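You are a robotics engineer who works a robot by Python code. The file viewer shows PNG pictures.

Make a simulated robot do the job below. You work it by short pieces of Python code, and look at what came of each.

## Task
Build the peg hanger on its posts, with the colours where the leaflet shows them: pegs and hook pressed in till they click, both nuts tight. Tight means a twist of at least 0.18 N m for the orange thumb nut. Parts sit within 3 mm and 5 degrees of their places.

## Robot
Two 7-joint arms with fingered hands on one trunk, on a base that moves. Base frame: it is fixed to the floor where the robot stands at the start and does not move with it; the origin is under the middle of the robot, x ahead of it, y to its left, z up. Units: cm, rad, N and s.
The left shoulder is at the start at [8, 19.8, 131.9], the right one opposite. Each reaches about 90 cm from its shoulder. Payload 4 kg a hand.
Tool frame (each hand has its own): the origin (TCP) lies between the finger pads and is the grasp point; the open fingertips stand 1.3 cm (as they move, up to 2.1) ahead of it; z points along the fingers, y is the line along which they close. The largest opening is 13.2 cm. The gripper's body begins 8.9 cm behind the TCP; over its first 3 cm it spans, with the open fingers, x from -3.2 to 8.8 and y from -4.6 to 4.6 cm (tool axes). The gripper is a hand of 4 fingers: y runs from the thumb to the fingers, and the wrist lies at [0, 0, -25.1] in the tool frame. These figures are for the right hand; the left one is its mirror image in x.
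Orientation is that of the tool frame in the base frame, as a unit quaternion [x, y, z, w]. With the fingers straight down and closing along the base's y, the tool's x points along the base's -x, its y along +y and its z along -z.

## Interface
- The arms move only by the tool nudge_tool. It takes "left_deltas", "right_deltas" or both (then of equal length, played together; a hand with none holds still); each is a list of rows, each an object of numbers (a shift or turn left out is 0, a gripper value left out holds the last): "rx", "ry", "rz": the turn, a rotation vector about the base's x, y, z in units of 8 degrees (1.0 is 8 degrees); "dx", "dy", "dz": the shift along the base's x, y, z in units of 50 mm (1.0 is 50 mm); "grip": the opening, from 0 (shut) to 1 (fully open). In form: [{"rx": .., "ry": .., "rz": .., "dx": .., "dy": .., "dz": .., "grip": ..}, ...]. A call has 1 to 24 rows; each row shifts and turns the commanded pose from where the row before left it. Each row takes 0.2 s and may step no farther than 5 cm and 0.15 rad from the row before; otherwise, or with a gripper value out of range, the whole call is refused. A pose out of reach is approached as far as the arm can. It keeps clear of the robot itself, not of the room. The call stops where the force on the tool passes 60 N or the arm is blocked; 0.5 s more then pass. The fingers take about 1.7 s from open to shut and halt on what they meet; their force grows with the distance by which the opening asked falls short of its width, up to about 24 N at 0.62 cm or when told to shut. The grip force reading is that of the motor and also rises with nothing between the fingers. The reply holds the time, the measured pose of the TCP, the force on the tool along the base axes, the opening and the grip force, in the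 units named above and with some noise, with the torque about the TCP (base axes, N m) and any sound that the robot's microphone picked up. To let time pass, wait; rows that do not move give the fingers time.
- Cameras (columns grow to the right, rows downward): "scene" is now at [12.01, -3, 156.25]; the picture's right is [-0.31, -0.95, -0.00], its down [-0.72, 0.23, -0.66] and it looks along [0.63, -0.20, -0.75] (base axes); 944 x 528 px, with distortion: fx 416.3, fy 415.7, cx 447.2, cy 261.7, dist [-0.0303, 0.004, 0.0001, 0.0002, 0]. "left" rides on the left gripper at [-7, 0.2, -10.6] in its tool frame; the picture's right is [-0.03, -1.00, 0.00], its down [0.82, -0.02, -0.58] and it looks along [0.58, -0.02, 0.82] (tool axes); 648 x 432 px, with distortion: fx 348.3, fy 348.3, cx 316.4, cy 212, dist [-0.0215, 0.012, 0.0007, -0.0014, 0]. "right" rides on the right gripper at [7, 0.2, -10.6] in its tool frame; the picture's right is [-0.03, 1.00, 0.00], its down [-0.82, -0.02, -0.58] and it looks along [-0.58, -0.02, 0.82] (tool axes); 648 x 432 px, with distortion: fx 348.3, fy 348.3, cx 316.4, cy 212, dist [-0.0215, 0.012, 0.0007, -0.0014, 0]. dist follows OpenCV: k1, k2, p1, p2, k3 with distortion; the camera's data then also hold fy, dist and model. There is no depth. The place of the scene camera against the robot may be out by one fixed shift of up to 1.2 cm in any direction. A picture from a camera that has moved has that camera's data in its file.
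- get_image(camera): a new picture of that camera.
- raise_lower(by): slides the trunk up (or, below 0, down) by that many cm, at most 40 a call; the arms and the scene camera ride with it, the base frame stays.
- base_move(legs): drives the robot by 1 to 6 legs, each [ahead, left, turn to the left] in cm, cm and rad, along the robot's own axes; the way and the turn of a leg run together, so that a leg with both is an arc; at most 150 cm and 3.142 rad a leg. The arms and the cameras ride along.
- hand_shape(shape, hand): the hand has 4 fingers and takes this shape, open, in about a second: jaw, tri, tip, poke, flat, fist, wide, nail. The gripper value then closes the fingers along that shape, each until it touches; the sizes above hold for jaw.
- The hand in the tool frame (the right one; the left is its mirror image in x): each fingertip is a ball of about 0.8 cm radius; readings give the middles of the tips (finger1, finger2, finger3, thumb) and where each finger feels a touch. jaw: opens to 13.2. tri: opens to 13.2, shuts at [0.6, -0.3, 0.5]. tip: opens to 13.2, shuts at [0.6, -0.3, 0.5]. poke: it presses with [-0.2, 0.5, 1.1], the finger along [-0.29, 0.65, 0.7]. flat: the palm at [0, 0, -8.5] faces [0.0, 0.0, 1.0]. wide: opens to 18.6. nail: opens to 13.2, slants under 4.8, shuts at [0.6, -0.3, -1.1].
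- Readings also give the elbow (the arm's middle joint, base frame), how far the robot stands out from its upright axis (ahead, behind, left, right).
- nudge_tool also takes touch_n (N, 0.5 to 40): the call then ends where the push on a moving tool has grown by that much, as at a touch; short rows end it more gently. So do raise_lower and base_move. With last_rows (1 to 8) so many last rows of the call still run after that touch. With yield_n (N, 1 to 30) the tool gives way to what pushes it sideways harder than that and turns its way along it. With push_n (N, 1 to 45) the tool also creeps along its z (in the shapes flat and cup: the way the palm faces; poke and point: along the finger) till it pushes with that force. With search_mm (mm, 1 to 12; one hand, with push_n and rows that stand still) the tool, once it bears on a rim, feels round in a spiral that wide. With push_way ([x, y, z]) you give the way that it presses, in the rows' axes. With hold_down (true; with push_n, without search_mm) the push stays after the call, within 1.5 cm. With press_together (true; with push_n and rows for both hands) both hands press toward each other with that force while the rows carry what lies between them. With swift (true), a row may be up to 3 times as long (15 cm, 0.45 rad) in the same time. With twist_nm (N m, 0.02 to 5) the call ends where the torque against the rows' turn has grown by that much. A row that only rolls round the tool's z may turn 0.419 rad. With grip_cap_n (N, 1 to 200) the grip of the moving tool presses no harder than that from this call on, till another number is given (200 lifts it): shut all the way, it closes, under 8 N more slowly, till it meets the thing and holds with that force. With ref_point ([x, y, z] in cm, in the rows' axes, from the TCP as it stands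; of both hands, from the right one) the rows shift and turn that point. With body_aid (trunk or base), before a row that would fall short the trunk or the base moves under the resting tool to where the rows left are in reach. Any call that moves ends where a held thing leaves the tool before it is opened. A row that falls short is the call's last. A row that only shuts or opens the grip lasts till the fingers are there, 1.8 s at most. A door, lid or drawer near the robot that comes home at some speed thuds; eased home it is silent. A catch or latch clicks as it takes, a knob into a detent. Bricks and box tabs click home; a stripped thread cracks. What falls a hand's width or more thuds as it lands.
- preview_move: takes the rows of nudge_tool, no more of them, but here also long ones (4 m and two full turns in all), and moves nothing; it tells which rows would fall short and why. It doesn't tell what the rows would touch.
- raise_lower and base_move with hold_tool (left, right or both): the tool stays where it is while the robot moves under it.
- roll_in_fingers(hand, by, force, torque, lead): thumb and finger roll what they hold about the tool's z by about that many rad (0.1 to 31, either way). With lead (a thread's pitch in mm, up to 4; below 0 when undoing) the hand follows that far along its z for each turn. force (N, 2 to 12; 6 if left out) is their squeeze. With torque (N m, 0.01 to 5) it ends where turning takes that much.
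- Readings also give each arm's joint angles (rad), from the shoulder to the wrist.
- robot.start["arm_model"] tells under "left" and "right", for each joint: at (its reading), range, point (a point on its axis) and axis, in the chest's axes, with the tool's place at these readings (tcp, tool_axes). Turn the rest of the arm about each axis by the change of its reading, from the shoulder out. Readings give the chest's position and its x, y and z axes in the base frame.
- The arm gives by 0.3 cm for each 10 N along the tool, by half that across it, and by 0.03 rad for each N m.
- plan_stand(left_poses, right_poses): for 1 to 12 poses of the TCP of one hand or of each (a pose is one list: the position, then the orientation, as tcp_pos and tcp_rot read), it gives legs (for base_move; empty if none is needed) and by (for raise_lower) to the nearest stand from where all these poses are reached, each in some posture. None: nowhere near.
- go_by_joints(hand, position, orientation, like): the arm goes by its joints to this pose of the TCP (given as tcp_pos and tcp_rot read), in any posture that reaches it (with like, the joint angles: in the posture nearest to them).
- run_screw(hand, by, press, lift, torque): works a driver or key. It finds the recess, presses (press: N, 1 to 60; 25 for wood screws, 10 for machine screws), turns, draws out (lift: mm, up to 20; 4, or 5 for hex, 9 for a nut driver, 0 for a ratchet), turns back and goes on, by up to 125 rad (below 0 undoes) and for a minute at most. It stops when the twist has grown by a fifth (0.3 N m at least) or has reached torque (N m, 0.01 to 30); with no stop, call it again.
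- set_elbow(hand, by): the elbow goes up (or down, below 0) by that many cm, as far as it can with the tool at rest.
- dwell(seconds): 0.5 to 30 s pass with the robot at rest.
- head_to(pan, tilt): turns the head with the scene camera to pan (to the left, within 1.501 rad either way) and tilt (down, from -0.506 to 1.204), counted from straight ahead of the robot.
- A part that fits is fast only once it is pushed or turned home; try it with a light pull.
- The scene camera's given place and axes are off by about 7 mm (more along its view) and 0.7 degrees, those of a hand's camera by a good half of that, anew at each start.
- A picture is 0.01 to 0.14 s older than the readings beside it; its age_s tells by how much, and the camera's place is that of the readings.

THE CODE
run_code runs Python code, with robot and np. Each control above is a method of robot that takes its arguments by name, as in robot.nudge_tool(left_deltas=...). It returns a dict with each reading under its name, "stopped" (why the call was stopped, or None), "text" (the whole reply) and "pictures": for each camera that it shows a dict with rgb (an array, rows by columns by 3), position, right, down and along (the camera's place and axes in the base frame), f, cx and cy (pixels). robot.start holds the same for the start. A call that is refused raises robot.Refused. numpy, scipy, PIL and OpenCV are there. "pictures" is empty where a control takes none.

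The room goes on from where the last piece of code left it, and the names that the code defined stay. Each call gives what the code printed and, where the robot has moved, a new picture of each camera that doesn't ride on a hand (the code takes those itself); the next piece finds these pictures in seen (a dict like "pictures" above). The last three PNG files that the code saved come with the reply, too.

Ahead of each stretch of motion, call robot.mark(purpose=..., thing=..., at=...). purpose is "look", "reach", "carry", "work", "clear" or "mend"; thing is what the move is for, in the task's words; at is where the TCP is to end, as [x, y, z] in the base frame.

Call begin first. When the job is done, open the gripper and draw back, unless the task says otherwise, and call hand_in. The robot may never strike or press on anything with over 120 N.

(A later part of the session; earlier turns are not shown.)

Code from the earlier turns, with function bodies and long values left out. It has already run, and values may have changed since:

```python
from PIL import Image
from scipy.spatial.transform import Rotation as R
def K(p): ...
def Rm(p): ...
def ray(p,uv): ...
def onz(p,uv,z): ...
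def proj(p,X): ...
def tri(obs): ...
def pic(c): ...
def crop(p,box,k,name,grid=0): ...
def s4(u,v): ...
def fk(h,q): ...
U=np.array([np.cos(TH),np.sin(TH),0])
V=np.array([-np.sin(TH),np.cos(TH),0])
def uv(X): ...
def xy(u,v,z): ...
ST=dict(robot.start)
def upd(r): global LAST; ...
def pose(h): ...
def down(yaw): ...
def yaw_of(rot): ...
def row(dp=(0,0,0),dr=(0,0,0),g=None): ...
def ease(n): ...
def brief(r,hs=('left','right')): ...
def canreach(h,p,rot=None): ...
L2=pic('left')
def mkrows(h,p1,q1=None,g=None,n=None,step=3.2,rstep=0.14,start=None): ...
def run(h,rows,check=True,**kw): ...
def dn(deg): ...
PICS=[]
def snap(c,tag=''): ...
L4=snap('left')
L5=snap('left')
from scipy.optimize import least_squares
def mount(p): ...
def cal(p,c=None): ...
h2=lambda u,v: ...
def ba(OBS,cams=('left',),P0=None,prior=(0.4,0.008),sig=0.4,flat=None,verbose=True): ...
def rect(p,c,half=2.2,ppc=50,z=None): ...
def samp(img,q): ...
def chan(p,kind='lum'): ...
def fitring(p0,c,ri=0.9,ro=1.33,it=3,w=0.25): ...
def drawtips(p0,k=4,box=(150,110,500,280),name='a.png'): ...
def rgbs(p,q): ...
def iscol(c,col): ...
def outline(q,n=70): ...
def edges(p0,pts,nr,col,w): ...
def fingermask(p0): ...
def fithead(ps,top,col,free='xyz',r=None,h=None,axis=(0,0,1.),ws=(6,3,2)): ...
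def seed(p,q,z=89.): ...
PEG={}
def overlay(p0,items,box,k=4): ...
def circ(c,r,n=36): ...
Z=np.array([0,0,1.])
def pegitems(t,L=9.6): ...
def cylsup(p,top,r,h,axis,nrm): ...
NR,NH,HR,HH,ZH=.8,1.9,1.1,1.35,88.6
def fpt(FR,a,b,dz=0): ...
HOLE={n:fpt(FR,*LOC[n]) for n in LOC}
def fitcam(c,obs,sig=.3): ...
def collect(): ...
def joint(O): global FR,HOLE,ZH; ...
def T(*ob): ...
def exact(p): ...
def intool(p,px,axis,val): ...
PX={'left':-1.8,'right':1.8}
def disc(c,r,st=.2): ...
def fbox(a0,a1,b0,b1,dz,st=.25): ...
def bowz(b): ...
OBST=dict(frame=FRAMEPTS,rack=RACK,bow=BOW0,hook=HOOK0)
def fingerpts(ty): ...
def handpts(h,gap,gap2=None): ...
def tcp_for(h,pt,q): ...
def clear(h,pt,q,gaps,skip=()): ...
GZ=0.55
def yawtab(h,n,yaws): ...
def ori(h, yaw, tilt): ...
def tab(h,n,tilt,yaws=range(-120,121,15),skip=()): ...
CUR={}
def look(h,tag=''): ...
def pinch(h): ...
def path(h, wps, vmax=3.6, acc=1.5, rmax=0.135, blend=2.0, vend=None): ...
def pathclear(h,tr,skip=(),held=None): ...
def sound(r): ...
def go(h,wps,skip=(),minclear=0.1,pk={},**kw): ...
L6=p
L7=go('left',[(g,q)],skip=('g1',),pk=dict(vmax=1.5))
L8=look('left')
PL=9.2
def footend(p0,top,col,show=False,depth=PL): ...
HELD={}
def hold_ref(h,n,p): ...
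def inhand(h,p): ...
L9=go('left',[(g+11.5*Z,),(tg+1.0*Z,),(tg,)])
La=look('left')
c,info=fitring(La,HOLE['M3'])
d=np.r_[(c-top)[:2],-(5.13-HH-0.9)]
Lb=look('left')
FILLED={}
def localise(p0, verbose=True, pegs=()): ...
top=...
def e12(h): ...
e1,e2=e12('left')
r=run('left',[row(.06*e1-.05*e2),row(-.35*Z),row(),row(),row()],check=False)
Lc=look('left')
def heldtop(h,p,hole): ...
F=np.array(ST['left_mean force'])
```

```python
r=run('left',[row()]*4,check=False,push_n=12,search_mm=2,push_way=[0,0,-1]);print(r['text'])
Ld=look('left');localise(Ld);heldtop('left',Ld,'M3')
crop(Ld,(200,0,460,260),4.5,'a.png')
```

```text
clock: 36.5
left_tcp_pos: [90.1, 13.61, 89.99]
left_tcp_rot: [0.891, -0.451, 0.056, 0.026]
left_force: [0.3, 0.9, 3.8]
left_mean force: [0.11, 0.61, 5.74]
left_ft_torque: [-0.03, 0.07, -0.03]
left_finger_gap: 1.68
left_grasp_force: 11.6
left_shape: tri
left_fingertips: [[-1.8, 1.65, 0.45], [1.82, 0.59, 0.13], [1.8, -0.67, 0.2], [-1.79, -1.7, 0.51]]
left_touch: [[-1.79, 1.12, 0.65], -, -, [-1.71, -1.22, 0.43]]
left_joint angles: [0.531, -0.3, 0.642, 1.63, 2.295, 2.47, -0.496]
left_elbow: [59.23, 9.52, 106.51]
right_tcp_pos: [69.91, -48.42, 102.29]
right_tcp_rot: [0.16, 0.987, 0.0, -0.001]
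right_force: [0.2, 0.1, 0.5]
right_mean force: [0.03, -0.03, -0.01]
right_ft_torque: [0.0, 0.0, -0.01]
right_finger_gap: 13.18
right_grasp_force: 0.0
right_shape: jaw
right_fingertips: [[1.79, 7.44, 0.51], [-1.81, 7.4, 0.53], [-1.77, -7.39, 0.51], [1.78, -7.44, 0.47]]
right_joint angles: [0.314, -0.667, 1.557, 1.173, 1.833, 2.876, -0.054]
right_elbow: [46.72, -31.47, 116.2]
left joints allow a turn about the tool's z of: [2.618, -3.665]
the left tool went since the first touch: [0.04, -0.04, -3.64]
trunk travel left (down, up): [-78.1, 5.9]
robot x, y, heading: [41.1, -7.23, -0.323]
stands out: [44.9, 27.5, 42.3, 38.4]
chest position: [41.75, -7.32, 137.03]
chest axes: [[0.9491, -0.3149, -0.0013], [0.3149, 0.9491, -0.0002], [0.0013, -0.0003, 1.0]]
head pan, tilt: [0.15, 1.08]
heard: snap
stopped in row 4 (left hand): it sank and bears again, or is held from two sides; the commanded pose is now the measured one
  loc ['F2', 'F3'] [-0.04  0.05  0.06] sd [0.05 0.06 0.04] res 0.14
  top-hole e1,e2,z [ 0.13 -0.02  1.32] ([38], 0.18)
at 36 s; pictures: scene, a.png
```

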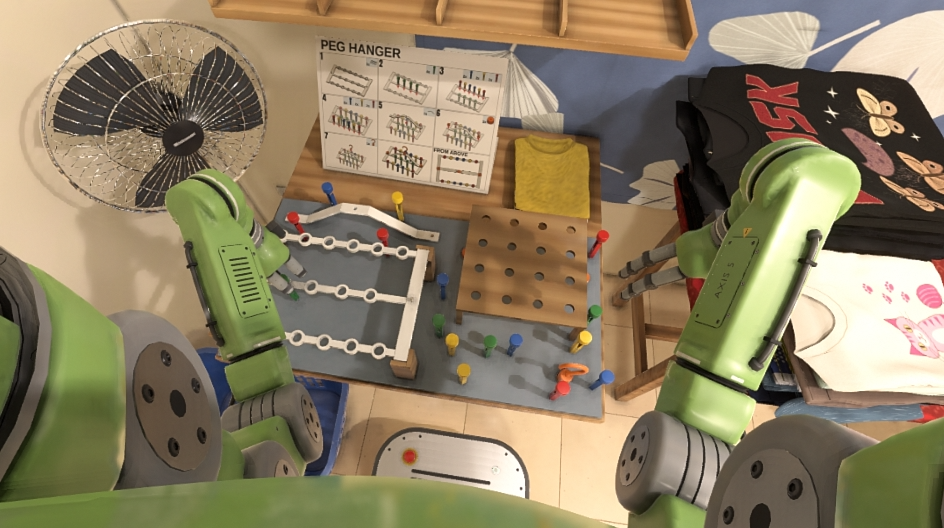

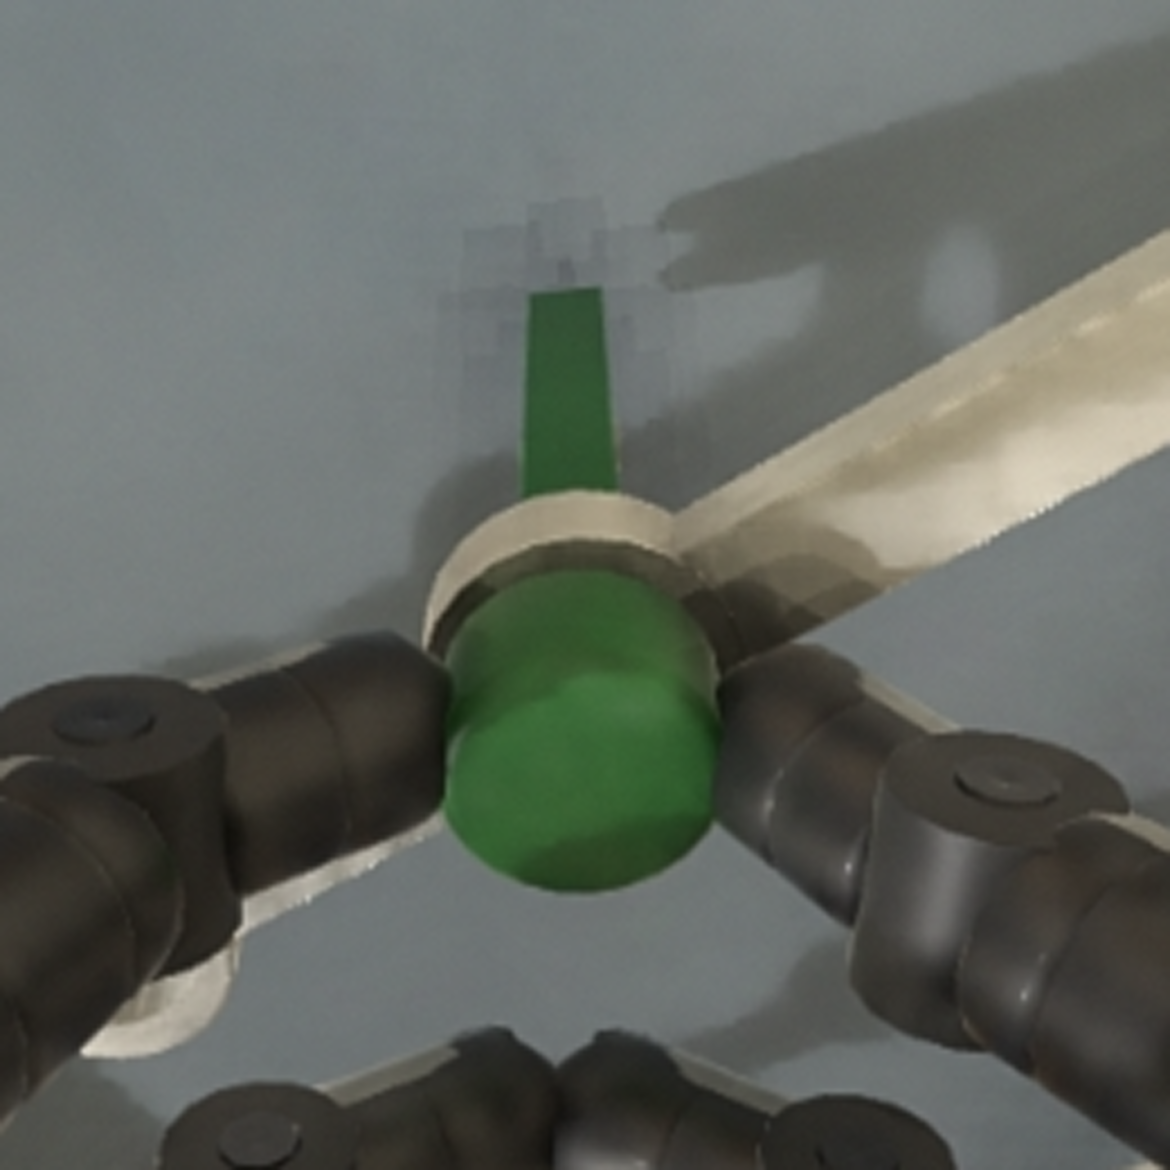

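```python
r=run('left',[row(.15*Z),row(.1*Z),row(.1*Z),row(),row(),row()],check=False,touch_n=9);Le=look('left');print(r['stopped'],ST['left_force'],r.get('left_mean force'),sound(r))
localise(Le);heldtop('left',Le,'M3')
Image.fromarray(np.hstack([crop(Ld,(250,40,410,220),4.5,None),crop(Le,(250,40,410,220),4.5,None)])).save('a.png')
```

```text
None [0.7, -0.2, -2.0] [-0.14, 0.18, -1.31] ['left_touch: [[-1.81, 1.02, 0.52], -, -, [-1.82, -1.18, 0.53]]']
  loc ['F2', 'F3', 'M0'] [0.04 0.07 0.03] sd [0.01 0.02 0.02] res 0.42
  top-hole e1,e2,z [ 0.   -0.03  1.46] ([32], 0.2)
at 38 s; pictures: scene, a.png
```

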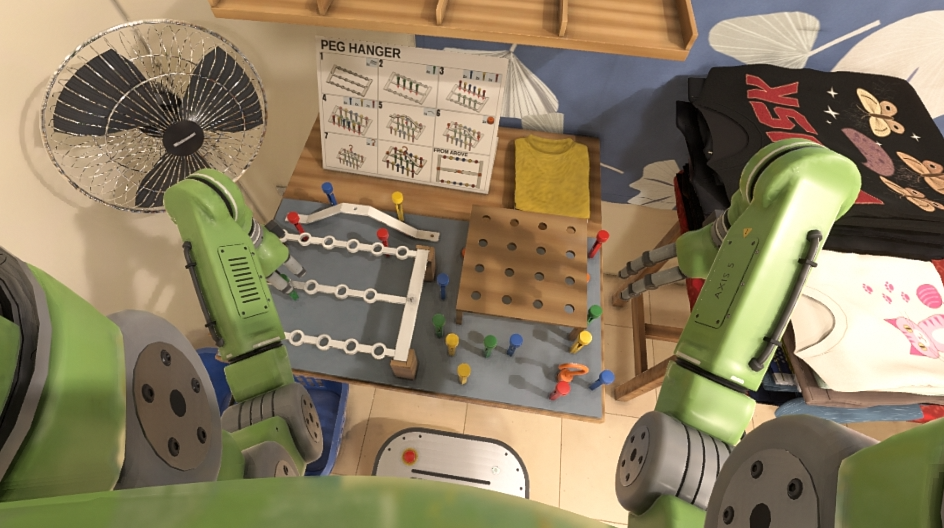

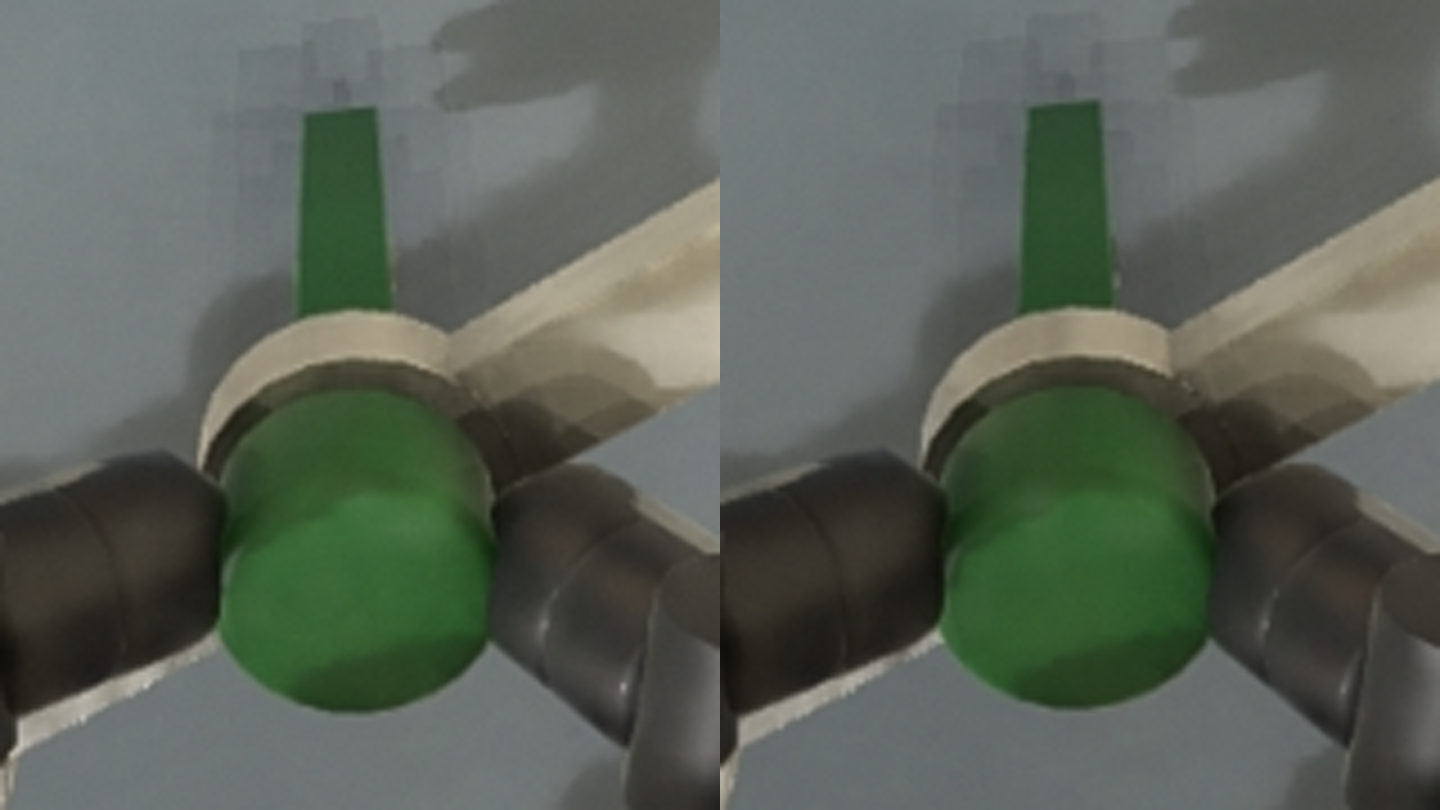

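```python
HR=1.12
def placed(n,hole):
    FILLED[hole]=n;t=HOLE[hole]+1.4*Z;OBST['in'+hole]=np.vstack([disc(t,HR),circ(t-.7*Z,HR)]);OBST.pop(n,None)
placed('g1','M3')
GAPS=[3.2,2.7,(2.1,1.2),(2.1,0.)]
def best(h,n,yaws,tilts,top=6):
    o=[(clear(h,PEG[n]-GZ*Z,ori(h,y,t),GAPS,skip=(n,)),y,t) for y in yaws for t in tilts]
    o.sort(key=lambda a:-a[0][0]);print(n,h,o[:top])
best('left','g2',range(-95,-60,5),(22,25,28));best('right','g2',range(20,100,5),(22,25,28))
def release(h,hole):
    robot.mark(purpose='clear',thing='peg',at=list(CUR[h][0]+3*Z))
    r=run(h,[row(g=3.2/13.2)],check=False);look(h);return r
def approach(h,n,yaw,tilt,via=94.,name=None,gap=3.2,skip=(),up=True):
    q=ori(h,yaw,tilt);g=PEG[n]-GZ*Z;p0=pinch(h)
    robot.mark(purpose='reach',thing=CN[n[0]]+' peg',at=list(tcp_for(h,g,q)))
    w=[(np.r_[p0[:2],max(via,p0[2])],)] if up and p0[2]<via-.5 else []
    p=go(h,w+[(np.r_[g[:2],via],q,gap),(g+2.6*Z,)],skip=skip)
    localise(p);CUR[h]=p['tcp']
    old=PEG[n].copy();x,fe=hold_ref(h,n,p);HELD[h]['peg']=x;print(' peg seen',uv(x),'vs',uv(x-old)[:2],'foot',HELD[h]['off'],round(fe['wid'],2),fe['cut'])
    Image.fromarray(overlay(p,pegitems(x,9.2),(170,0,480,300),3)).save('a.png')
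    return p
CN=dict(g='green',r='red',b='blue',y='yellow')
release('left','M3')
p=approach('left','g2',-77,25,skip=('inM3','frame'))
```

```text
g2 left [((0.61, 'y2'), -75, 28), ((0.56, 'rack'), -75, 25), ((0.48, 'y2'), -80, 28), ((0.38, 'rack'), -75, 22), ((0.37, 'y2'), -85, 28), ((0.37, 'y2'), -70, 28)]
g2 right [((0.58, 'y2'), 85, 28), ((0.51, 'frame'), 80, 28), ((0.44, 'frame'), 25, 28), ((0.44, 'frame'), 75, 28), ((0.43, 'frame'), 30, 28), ((0.43, 'frame'), 85, 25)]
go left 14 rows; clear (1.63, 'g2') t 43.5 stop None pinch [76.83 11.72 90.59] err [-0.05 -0.1  -0.06] F [0.1, 0.2, -0.5] gap 3.22 []
  no landmarks
 peg seen [76.86 11.84 88.6 ] vs [-0.01  0.03] foot [0.78 0.18] 1.07 False
at 44 s; pictures: scene, a.png
```

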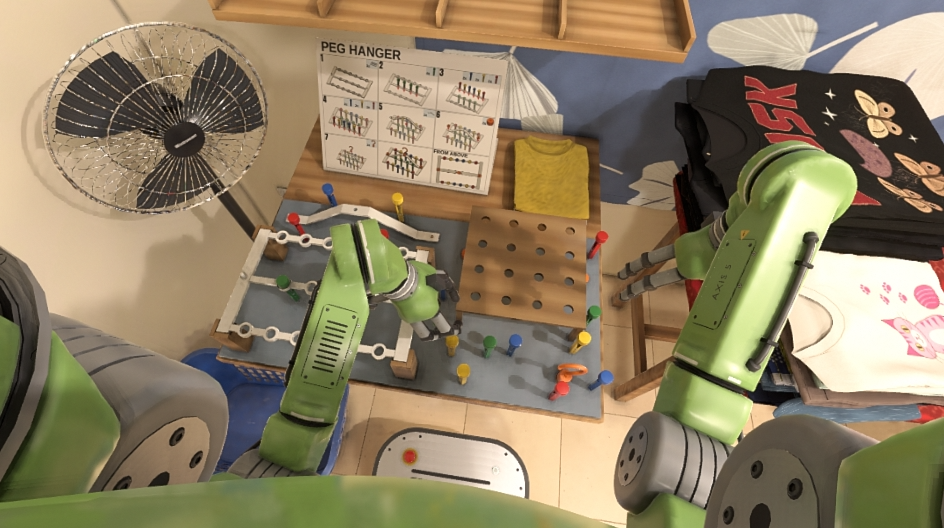

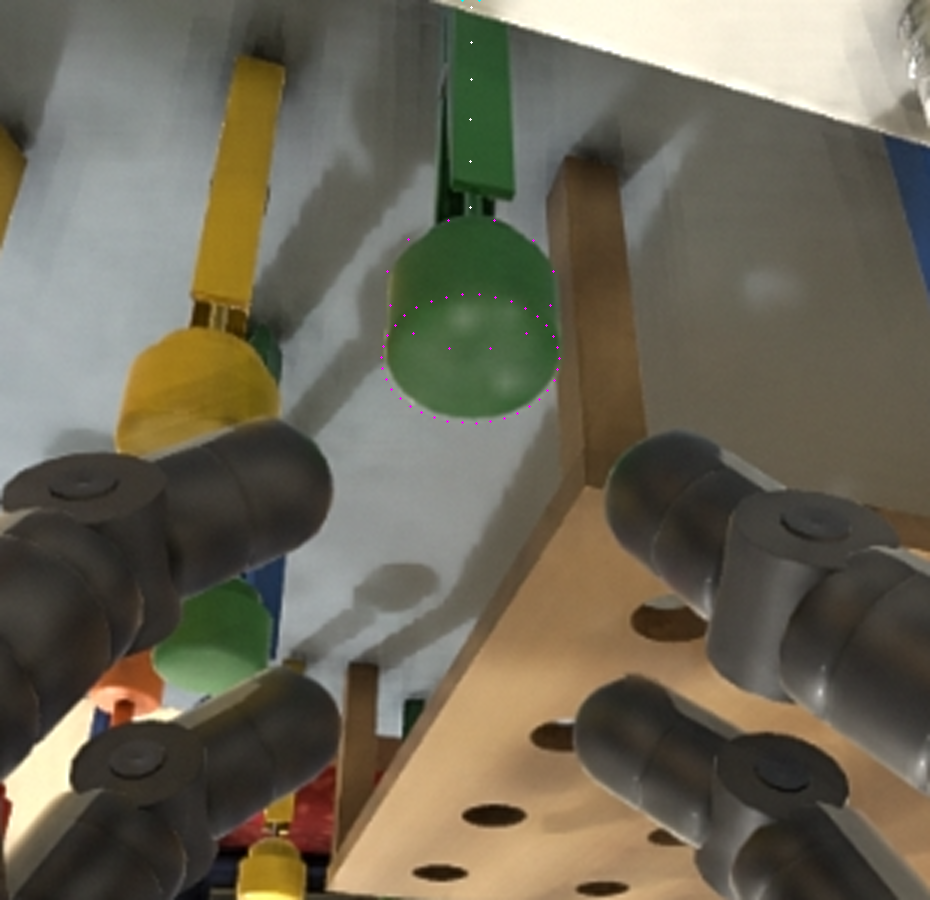

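```python
def grab(h,gz=GZ):
    H=HELD[h];g=H['peg']-gz*Z;d=g-pinch(h);t,q=CUR[h]
    H['top']=q.inv().apply(H['peg']-(t+d))
    if not(-.75<H['off'][0]<-.25): H['off']=np.array([-.5,0.])
    r=run(h,[row(np.r_[d[:2],d[2]*.35]),row(d[2]*.4*Z),row(d[2]*.25*Z),row(),row(g=1.4/13.2)],check=False)
    p=look(h);x,info=fithead([p],CUR[h][0]+CUR[h][1].apply(H['top']),H['n'][0],'xy',ws=(6,3,2));e1,e2=e12(h);d=x[:3]-pinch(h)
    print('grab',r['stopped'],'gap',ST[h+'_finger_gap'],'gf',ST[h+'_grasp_force'],'F',ST[h+'_force'],r.get(h+'_touch'),'top-pinch',np.round([d@e1,d@e2,d[2]],2),info)
    OBST.pop(H['n'],None);return p
p=grab('left');crop(p,(170,0,480,300),3,'a.png')
```

```text
grab None gap 1.8 gf 17.3 F [-0.4, -0.9, 0.5] [[-1.75, 0.95, 0.53], None, None, [-1.62, -1.12, 0.41]] top-pinch [-0.01  0.05  0.55] ([35], 0.49)
at 46 s; pictures: scene, a.png
```

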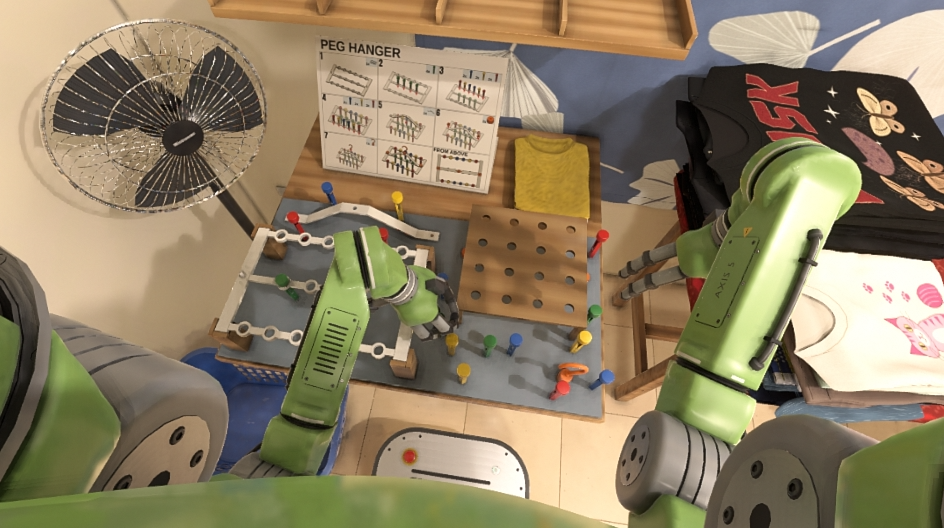

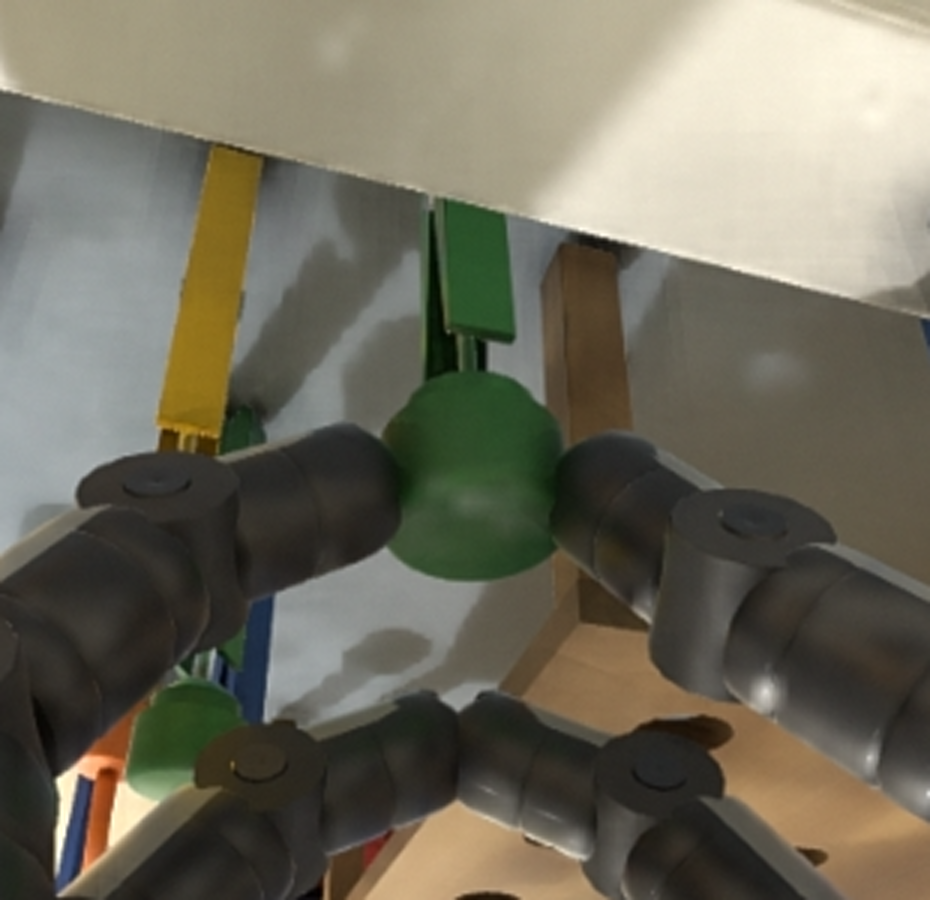

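```python
def tilt_of(h): 
    z=CUR[h][1].apply([0,0,1.]);return np.degrees(np.arccos(-z[2]))
def yawof(h): e1,_=e12(h);return np.degrees(np.arctan2(e1@V,e1@U))
def carry(h,hole,yaw,zc=99.9,via=(),name='b.png'):
    H=HELD[h];q=R.from_euler('z',np.radians(yaw-yawof(h)))*CUR[h][1];g=pinch(h);tg=HOLE[hole]+(PL-GZ+1.2)*Z
    robot.mark(purpose='carry',thing=CN[H['n'][0]]+' peg',at=list(tcp_for(h,HOLE[hole]+.8*Z,q)))
    w=[(np.r_[g[:2],zc],)]+[(np.r_[v[:2],zc],R.from_euler('z',np.radians(yv-yawof(h)))*CUR[h][1]) for v,yv in via]+[(np.r_[tg[:2],zc],q),(tg,)]
    p=go(h,w,minclear=0.,pk=dict(blend=1.3));return aim(h,hole,p,name)
def aim(h,hole,p,name='b.png'):
    localise(p);CUR[h]=p['tcp'];H=HELD[h];top,foot=inhand(h,p);c=HOLE[hole];e1,e2=e12(h);H['wtop'],H['wfoot']=top,foot
    print(' top-hole',np.round([(top-c)@e1,(top-c)@e2,(top-c)[2]],2),'foot-hole',np.round([(foot-c)@e1,(foot-c)@e2,(foot-c)[2]],2))
    Image.fromarray(overlay(p,[(circ(top,HR),(255,0,255)),(circ(foot,.55),(0,255,255)),(np.linspace(top,foot,10)[2:],(255,255,255)),(circ(c,.91),(255,0,0))],(220,0,440,230),4)).save(name)
    return p
p=carry('left','M2',-42)
Sx=snap('scene');t_,f_=HELD['left']['wtop'],HELD['left']['wfoot'];c_=proj(cal(Sx),f_)
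Image.fromarray(overlay(Sx,[(np.linspace(t_,f_,10),(255,0,255))],(c_[0]-50,c_[1]-60,c_[0]+50,c_[1]+30),8)).save('a.png')
```

```text
go left 14 rows; clear (0.82, 'rack') t 49.2 stop None pinch [79.88 36.74 98.29] err [-0.11  0.08 -0.18] F [-0.5, -1.0, -0.4] gap 1.51 ['left_touch: [[-1.77, 1.11, 0.54], -, -, [-1.66, -1.11, 0.65]]']
  loc ['F3', 'F4', 'F5', 'M0', 'M1'] [0.08 0.09 0.16] sd [0.01 0.01 0.02] res 0.2
 inhand top-pinch [0.12 0.   0.55] foot-top [0.01 0.05] ([23], 0.4) wid 1.04 1.07 
 top-hole [-0.05  0.19 10.37] foot-hole [-0.07  0.23  1.17]
at 49 s; pictures: scene, b.png, a.png
```

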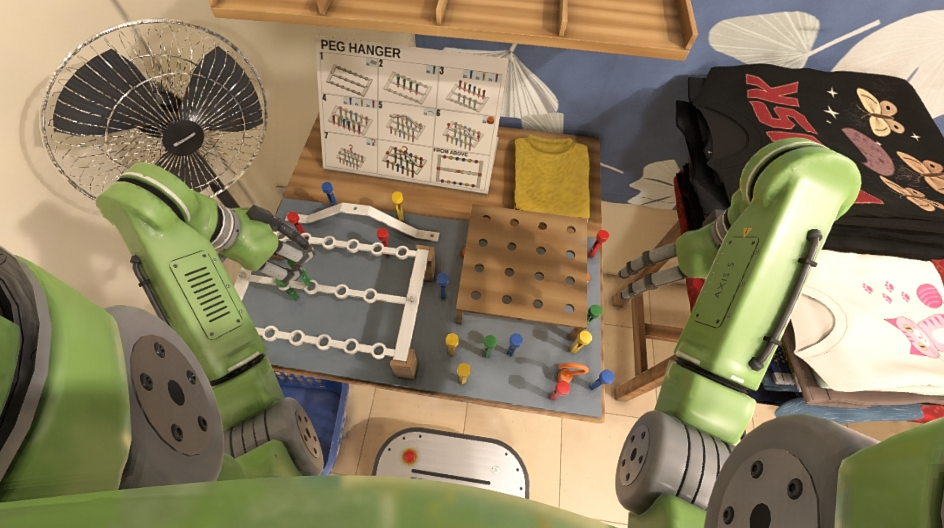

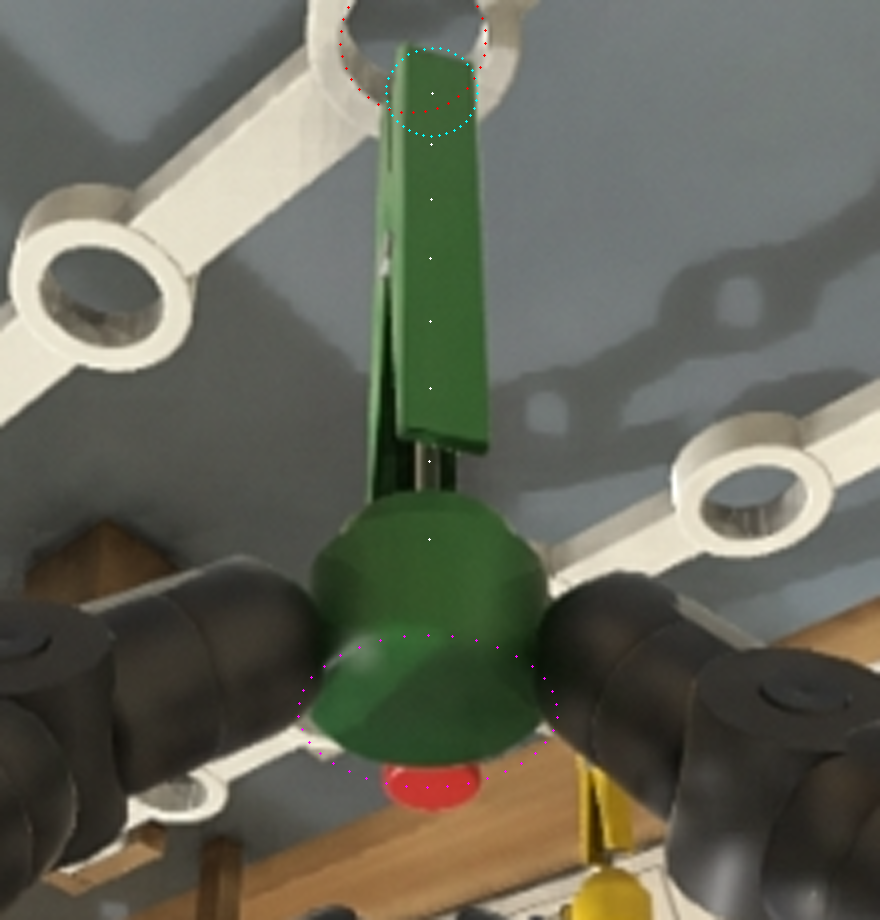

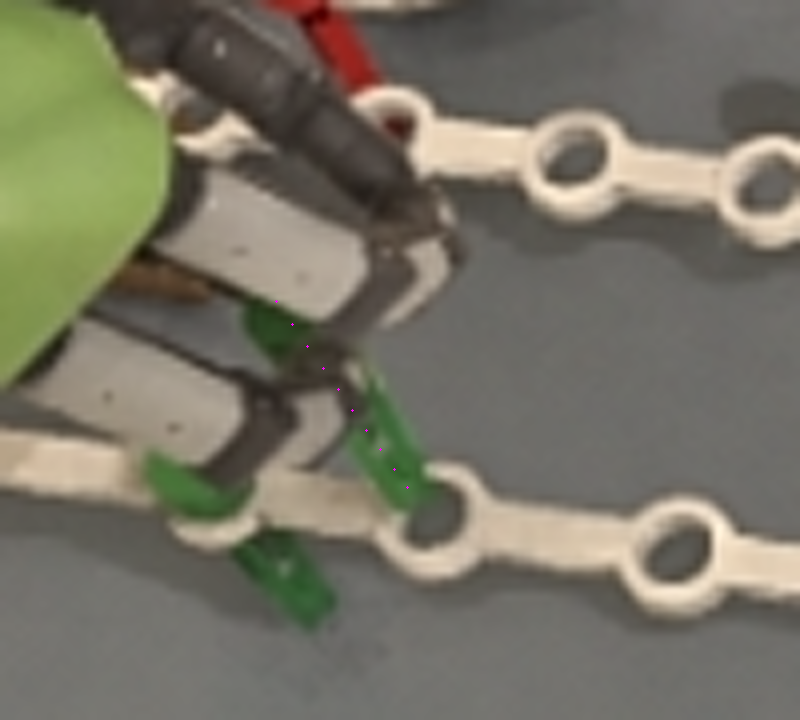

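```python
Pg2=[x for x in PICS if x['cam']=='left'][-3:]
def cost(ps_tops,h,nr,nh):
    global NR,NH
    NR,NH=nr,nh;o=[]
    for pp,top in ps_tops:
        x,info=fithead([pp],top,'g','xy',h=h,ws=(7,4,3));pts,nrm=outline(cylsup(cal(pp),x[:3],HR,h,Z,None));e=edges(pp,pts,nrm,'g',4)
        r=cylsup(cal(pp),x[:3],HR,h,Z,e[:,2:])[0]-(e[:,:2]*e[:,2:]).sum(1);o.append((len(e),round(float(np.mean(np.minimum(np.abs(r),2))),2)))
    return o
pt=[(Pg2[0],PEG['g2']),(Pg2[1],PEG['g2']),(Pg2[2],HELD['left']['wtop']),(L7,PEG['g1'])]
for h_ in (1.3,1.4):
  for nr,nh in ((.8,1.9),(.8,1.75),(.85,1.75),(.85,1.65),(.8,1.65),(.9,1.6),(.87,1.7)):
    print(h_,nr,nh,cost(pt,h_,nr,nh))
a=crop(Pg2[2],(270,100,390,220),8,None,10);m=crop(np.dstack([fingermask(Pg2[2])*255]*3).astype(np.uint8),(270,100,390,220),8,None)
Image.fromarray((a*.8+m*.2).astype(np.uint8)).save('a.png')
```

```text
1.3 0.8 1.9 [(65, 0.84), (41, 0.38), (39, 1.17), (63, 0.47)]
1.3 0.8 1.75 [(67, 0.8), (41, 0.92), (43, 1.01), (61, 0.61)]
1.3 0.85 1.75 [(66, 0.76), (41, 0.6), (44, 1.3), (62, 0.53)]
1.3 0.85 1.65 [(66, 0.8), (40, 0.9), (45, 0.91), (61, 0.61)]
1.3 0.8 1.65 [(65, 0.83), (36, 0.84), (45, 0.83), (59, 0.56)]
1.3 0.9 1.6 [(65, 0.76), (41, 0.9), (45, 0.99), (61, 0.59)]
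1.3 0.87 1.7 [(65, 0.73), (41, 0.76), (45, 1.12), (62, 0.55)]
1.4 0.8 1.9 [(62, 0.87), (41, 0.28), (38, 1.1), (62, 0.32)]
1.4 0.8 1.75 [(62, 0.84), (41, 0.73), (44, 1.13), (62, 0.41)]
1.4 0.85 1.75 [(62, 0.8), (40, 0.5), (43, 1.17), (63, 0.43)]
1.4 0.85 1.65 [(62, 0.85), (41, 0.74), (45, 1.04), (62, 0.41)]
1.4 0.8 1.65 [(62, 0.85), (37, 0.58), (45, 0.99), (62, 0.41)]
1.4 0.9 1.6 [(62, 0.85), (41, 0.74), (45, 1.06), (62, 0.41)]
1.4 0.87 1.7 [(62, 0.81), (41, 0.65), (43, 1.12), (63, 0.44)]
at 49 s; pictures: a.png
```

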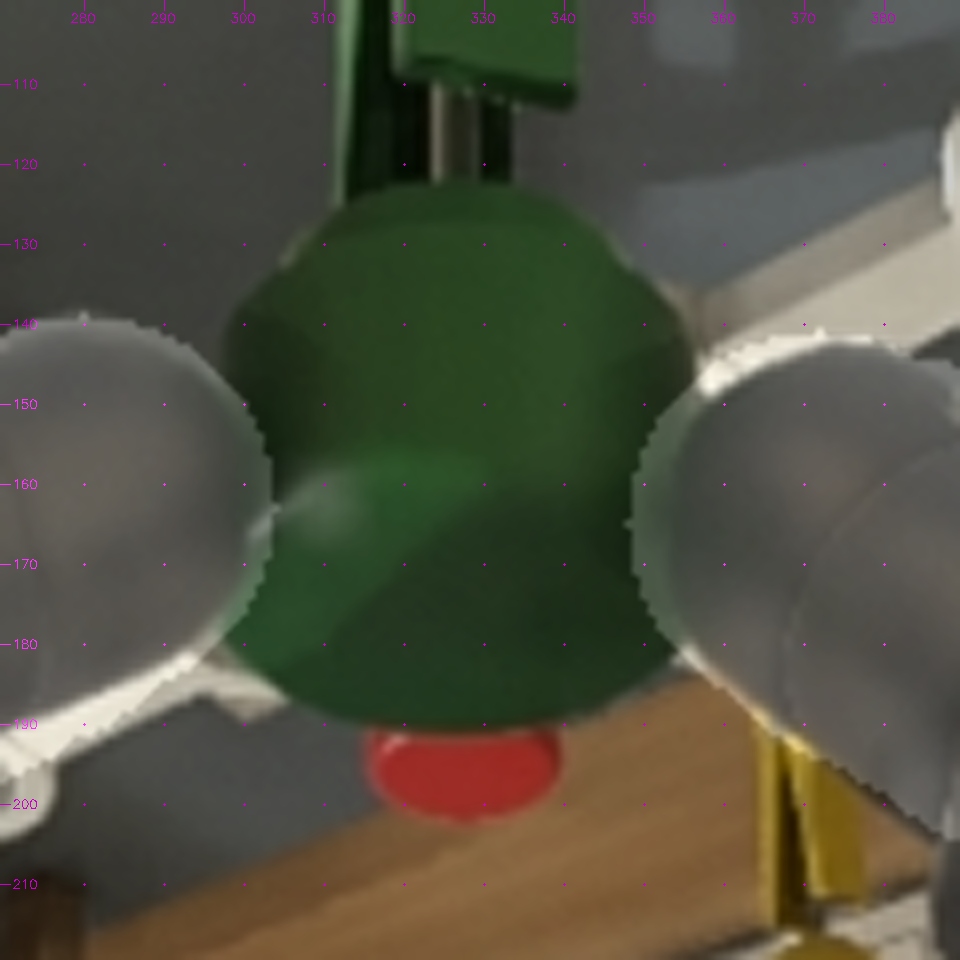

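```python
NR,NH,HH=.82,1.85,1.4
_fh=fithead
def fithead2(p,top,col):
    e1=np.array(top)-cal(p)['position'];e1[2]=0;e1/=np.linalg.norm(e1);bestx=None
    for s in (0,-.2,.2,-.4,.4):
        x,info=_fh([p],np.array(top)+s*e1,col,'xy',ws=(5,3,2))
        if x is None: continue
        pts,nrm=outline(cylsup(cal(p),x[:3],HR,HH,Z,None));e=edges(p,pts,nrm,col,2)
        if not len(e): continue
        r=cylsup(cal(p),x[:3],HR,HH,Z,e[:,2:])[0]-(e[:,:2]*e[:,2:]).sum(1);sc=np.exp(-(r/.8)**2).sum()
        if bestx is None or sc>bestx[0]+.5: bestx=(sc,x,([len(e)],round(float(sc),1)))
    return (None,None) if bestx is None else bestx[1:]
def fithead(ps,top,col,free='xyz',**kw):
    if len(ps)==1 and free=='xy' and ps[0]['cam']!='scene' and 'h' not in kw: return fithead2(ps[0],top,col)
    return _fh(ps,top,col,free,**kw)
p=aim('left','M2',Pg2[2])
def lower(h,hole,touch=14,stop_at=2.3):
    H=HELD[h];c=HOLE[hole];top,foot=H['wtop'],H['wfoot'];mid=top+(foot-top)*4.9/PL
    e_f=(c-foot)[:2];e_m=(c-mid)[:2];e_t=(c-top)[:2]
    z1=foot[2]-c[2]-.3;z2=top[2]-c[2]-z1-5.3;z3=5.3-stop_at
    rows=[row(np.r_[e_f,-z1])]+[row(np.r_[(e_m-e_f)/3,-z2/3])]*3+[row(np.r_[(e_t-e_m)/3,-z3/3])]*3
    robot.mark(purpose='work',thing=CN[H['n'][0]]+' peg',at=list(tcp_for(h,c+.85*Z,CUR[h][1])))
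    r=run(h,rows,touch_n=touch);p=look(h);localise(p);CUR[h]=p['tcp'];print('lower',r['clock'],r['stopped'],ST[h+'_force'],r.get('heard'));t=heldtop(h,p,hole)
    return p,t,r
```

```text
loc ['F3', 'F4', 'F5', 'M0', 'M1'] [0.08 0.09 0.16] sd [0.01 0.01 0.02] res 0.2
 inhand top-pinch [-0.08  0.16  0.55] foot-top [ 0.22 -0.12] ([21], 18.2) wid 1.04 1.07 
 top-hole [-0.3   0.17 10.37] foot-hole [-0.07  0.23  1.17]
at 49 s; pictures: b.png
```

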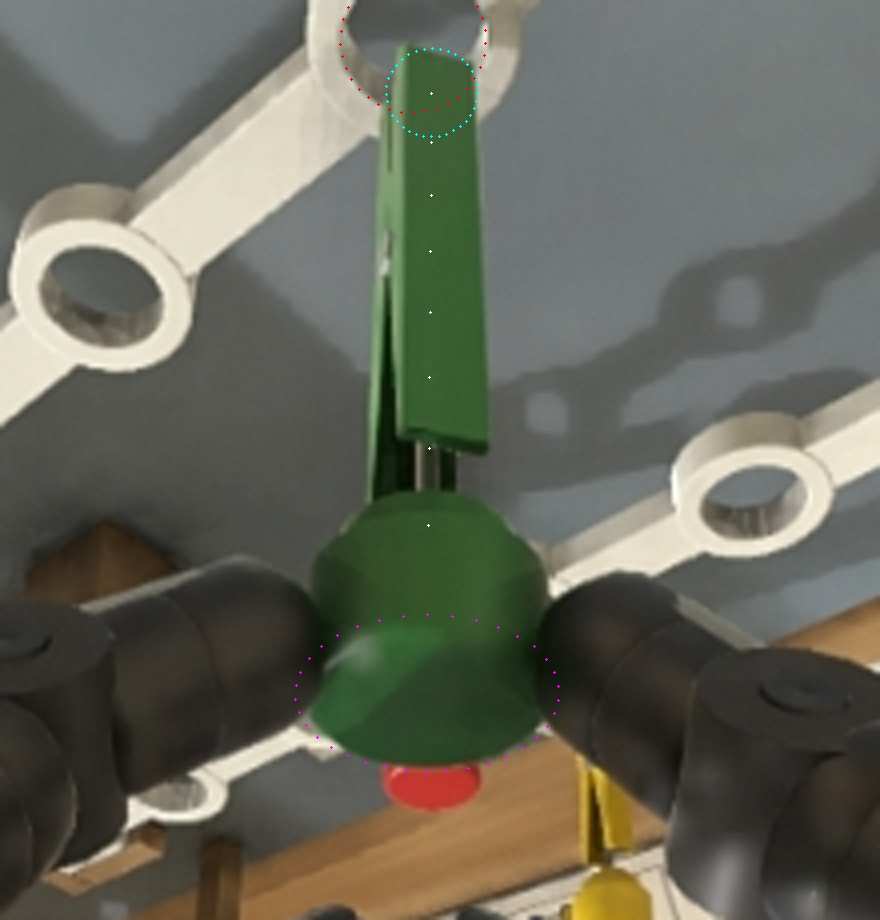

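```python
def rel(h,p,x): t,q=p['tcp'];d=x[:3]-(t+q.apply([PX[h],0,.5]));xx=q.apply([1 if h=='left' else -1,0,0]);xx[2]=0;xx/=np.linalg.norm(xx);return np.round([d@xx,d@np.cross(Z,xx),d[2]],2)
for HR,HH,NR,NH in ((1.12,1.4,.82,1.85),(1.1,1.4,.8,1.9),(1.1,1.4,.85,1.8)):
  print(HR,HH,NR,NH)
  for pp,top in ((L6,PEG['g1']),(L7,PEG['g1']),(Pg2[0],PEG['g2']),(Pg2[1],PEG['g2']),(Pg2[2],HELD['left']['wtop']-.25*Z+.2*e12('left')[0])):
    x,info=_fh([pp],top,'g','xyz',ws=(7,5,3,2));print('  ',uv(x[:3]),rel('left',pp,x),info)
```

```text
1.12 1.4 0.82 1.85
   [96.48 39.88 88.55] [ 0.02  0.17 -2.63] ([65], 0.12)
   [96.49 39.92 88.61] [0.07 0.04 0.47] ([61], 0.18)
   [76.97 11.59 88.34] [ 0.16  0.1  -2.26] ([62], 0.19)
   [77.27 11.68 88.62] [0.35 0.11 0.31] ([40], 0.17)
   [80.37 36.58 98.57] [0.48 0.1  0.13] ([43], 0.27)
1.1 1.4 0.8 1.9
   [96.37 39.94 88.73] [-0.11  0.17 -2.45] ([65], 0.15)
   [96.42 39.97 88.7 ] [-0.01  0.03  0.57] ([61], 0.21)
   [76.94 11.67 88.44] [ 0.07  0.1  -2.16] ([62], 0.22)
   [77.25 11.71 88.66] [0.32 0.11 0.34] ([39], 0.21)
   [80.36 36.59 98.6 ] [0.47 0.09 0.16] ([44], 0.32)
1.1 1.4 0.85 1.8
   [96.37 39.94 88.73] [-0.11  0.17 -2.45] ([65], 0.16)
   [96.41 39.97 88.72] [-0.02  0.03  0.58] ([61], 0.21)
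   [76.94 11.7  88.46] [ 0.04  0.1  -2.13] ([62], 0.21)
   [77.24 11.77 88.69] [0.26 0.11 0.38] ([40], 0.15)
   [80.29 36.65 98.66] [0.38 0.09 0.21] ([43], 0.35)
at 49 s; pictures: none, as the robot has not moved
```

```python
HR,HH,NR,NH=1.115,1.4,.84,1.82
def fithead3(p,top,col,sz=.15):
    c=cal(p);e1=np.array(top)-c['position'];e1[2]=0;e1/=np.linalg.norm(e1);bestx=None
    for s in (0,-.25,.25,-.5,.5):
        x=np.array(top)+s*e1;ok=True
        for w in (7,4,3,2):
            pts,nrm=outline(cylsup(c,x,HR,HH,Z,None));e=edges(p,pts,nrm,col,w)
            if len(e)<12: ok=False;break
            f=lambda y:np.r_[cylsup(c,y,HR,HH,Z,e[:,2:])[0]-(e[:,:2]*e[:,2:]).sum(1),(y[2]-top[2])/sz*.4]
            s_=least_squares(f,x,loss='cauchy',f_scale=.6,x_scale=.1);x=s_.x
        if not ok: continue
        sc=np.exp(-(s_.fun[:-1]/.6)**2).sum()-((x[2]-top[2])/sz)**2*.3
        if bestx is None or sc>bestx[0]+.5: bestx=(sc,x,([len(e)],round(float(sc),1)))
    return (None,None) if bestx is None else bestx[1:]
def hold_ref(h,n,p):
    x,info=fithead3(p,PEG[n],n[0],.1);fe=footend(p,x[:3],n[0]) or dict(end=0,lat=0,wid=0,cut=True)
    HELD[h]=dict(n=n,off=np.array([fe['end'],fe['lat']]),wid=fe['wid']);print('  fit',info)
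    return x[:3],fe
def inhand(h,p):
    H=HELD[h];t,q=p['tcp'];top=t+q.apply(H['top']);col=H['n'][0]
    x,info=fithead3(p,top,col,.2)
    if x is not None: top=x[:3]
    fe=footend(p,top,col);foot=fe['f']+(fe['end']-H['off'][0])*fe['e1']+(fe['lat']-H['off'][1])*fe['e2']
    H['top']=q.inv().apply(top-t);H['foot']=q.inv().apply(foot-t)
    print(' inhand top-pinch',rel(h,p,top),'foot-top',np.round([(foot-top)@fe['e1'],(foot-top)@fe['e2']],2),info,'wid',round(fe['wid'],2),round(H['wid'],2),'cut' if fe['cut'] else '')
    return top,foot
def heldtop(h,p,hole):
    t,q=p['tcp'];top=t+q.apply(HELD[h]['top']);x,info=fithead3(p,top,HELD[h]['n'][0],.15)
    if x is None: x=top
    d=x[:3]-HOLE[hole];e1,e2=e12(h)
    print('  top-hole e1,e2,z',np.round([d@e1,d@e2,d[2]],2),'top-pinch',rel(h,p,x),info);return x[:3]
def grab(h,gz=GZ):
    H=HELD[h];g=H['peg']-gz*Z;d=g-pinch(h);t,q=CUR[h]
    H['top']=q.inv().apply(H['peg']-(t+d))
    if not(-.75<H['off'][0]<-.25): H['off']=np.array([-.5,0.])
    r=run(h,[row(np.r_[d[:2],d[2]*.35]),row(d[2]*.4*Z),row(d[2]*.25*Z),row(),row(g=1.4/13.2)],check=False)
    p=look(h);x,info=fithead3(p,CUR[h][0]+CUR[h][1].apply(H['top']),H['n'][0],.15)
    print('grab',r['stopped'],'gap',ST[h+'_finger_gap'],'gf',ST[h+'_grasp_force'],'F',ST[h+'_force'],r.get(h+'_touch'),'top-pinch',rel(h,p,x),info)
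    H['top']=CUR[h][1].inv().apply(x-CUR[h][0]);H['ok']=1.4<ST[h+'_finger_gap']<2.3 and np.abs(rel(h,p,x)-[0,0,gz]).max()<.4
    OBST.pop(H['n'],None);return p
p=aim('left','M2',Pg2[2])
```

```text
loc ['F3', 'F4', 'F5', 'M0', 'M1'] [0.08 0.09 0.16] sd [0.01 0.01 0.02] res 0.2
 inhand top-pinch [0.46 0.1  0.15] foot-top [-0.16  0.05] ([43], 30.1) wid 1.04 1.07 
 top-hole [0.32 0.2  9.97] foot-hole [0.16 0.24 0.77]
at 49 s; pictures: b.png
```

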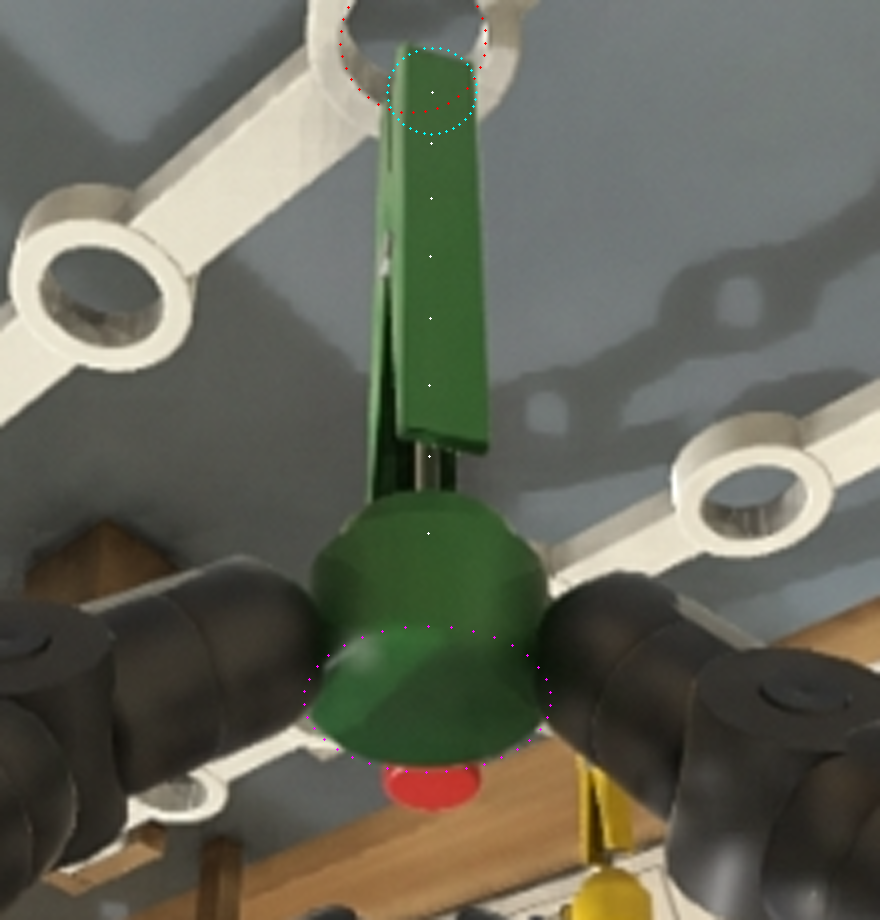

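```python
p,t,r=lower('left','M2',touch=10)
crop(p,(220,0,440,230),4,'a.png')
```

```text
no landmarks
lower 52.8 None [0.4, 1.0, 4.1] None
  top-hole e1,e2,z [ 0.2  -0.13  2.99] top-pinch [0.74 0.07 0.74] ([39], 27.2)
at 53 s; pictures: scene, a.png
```

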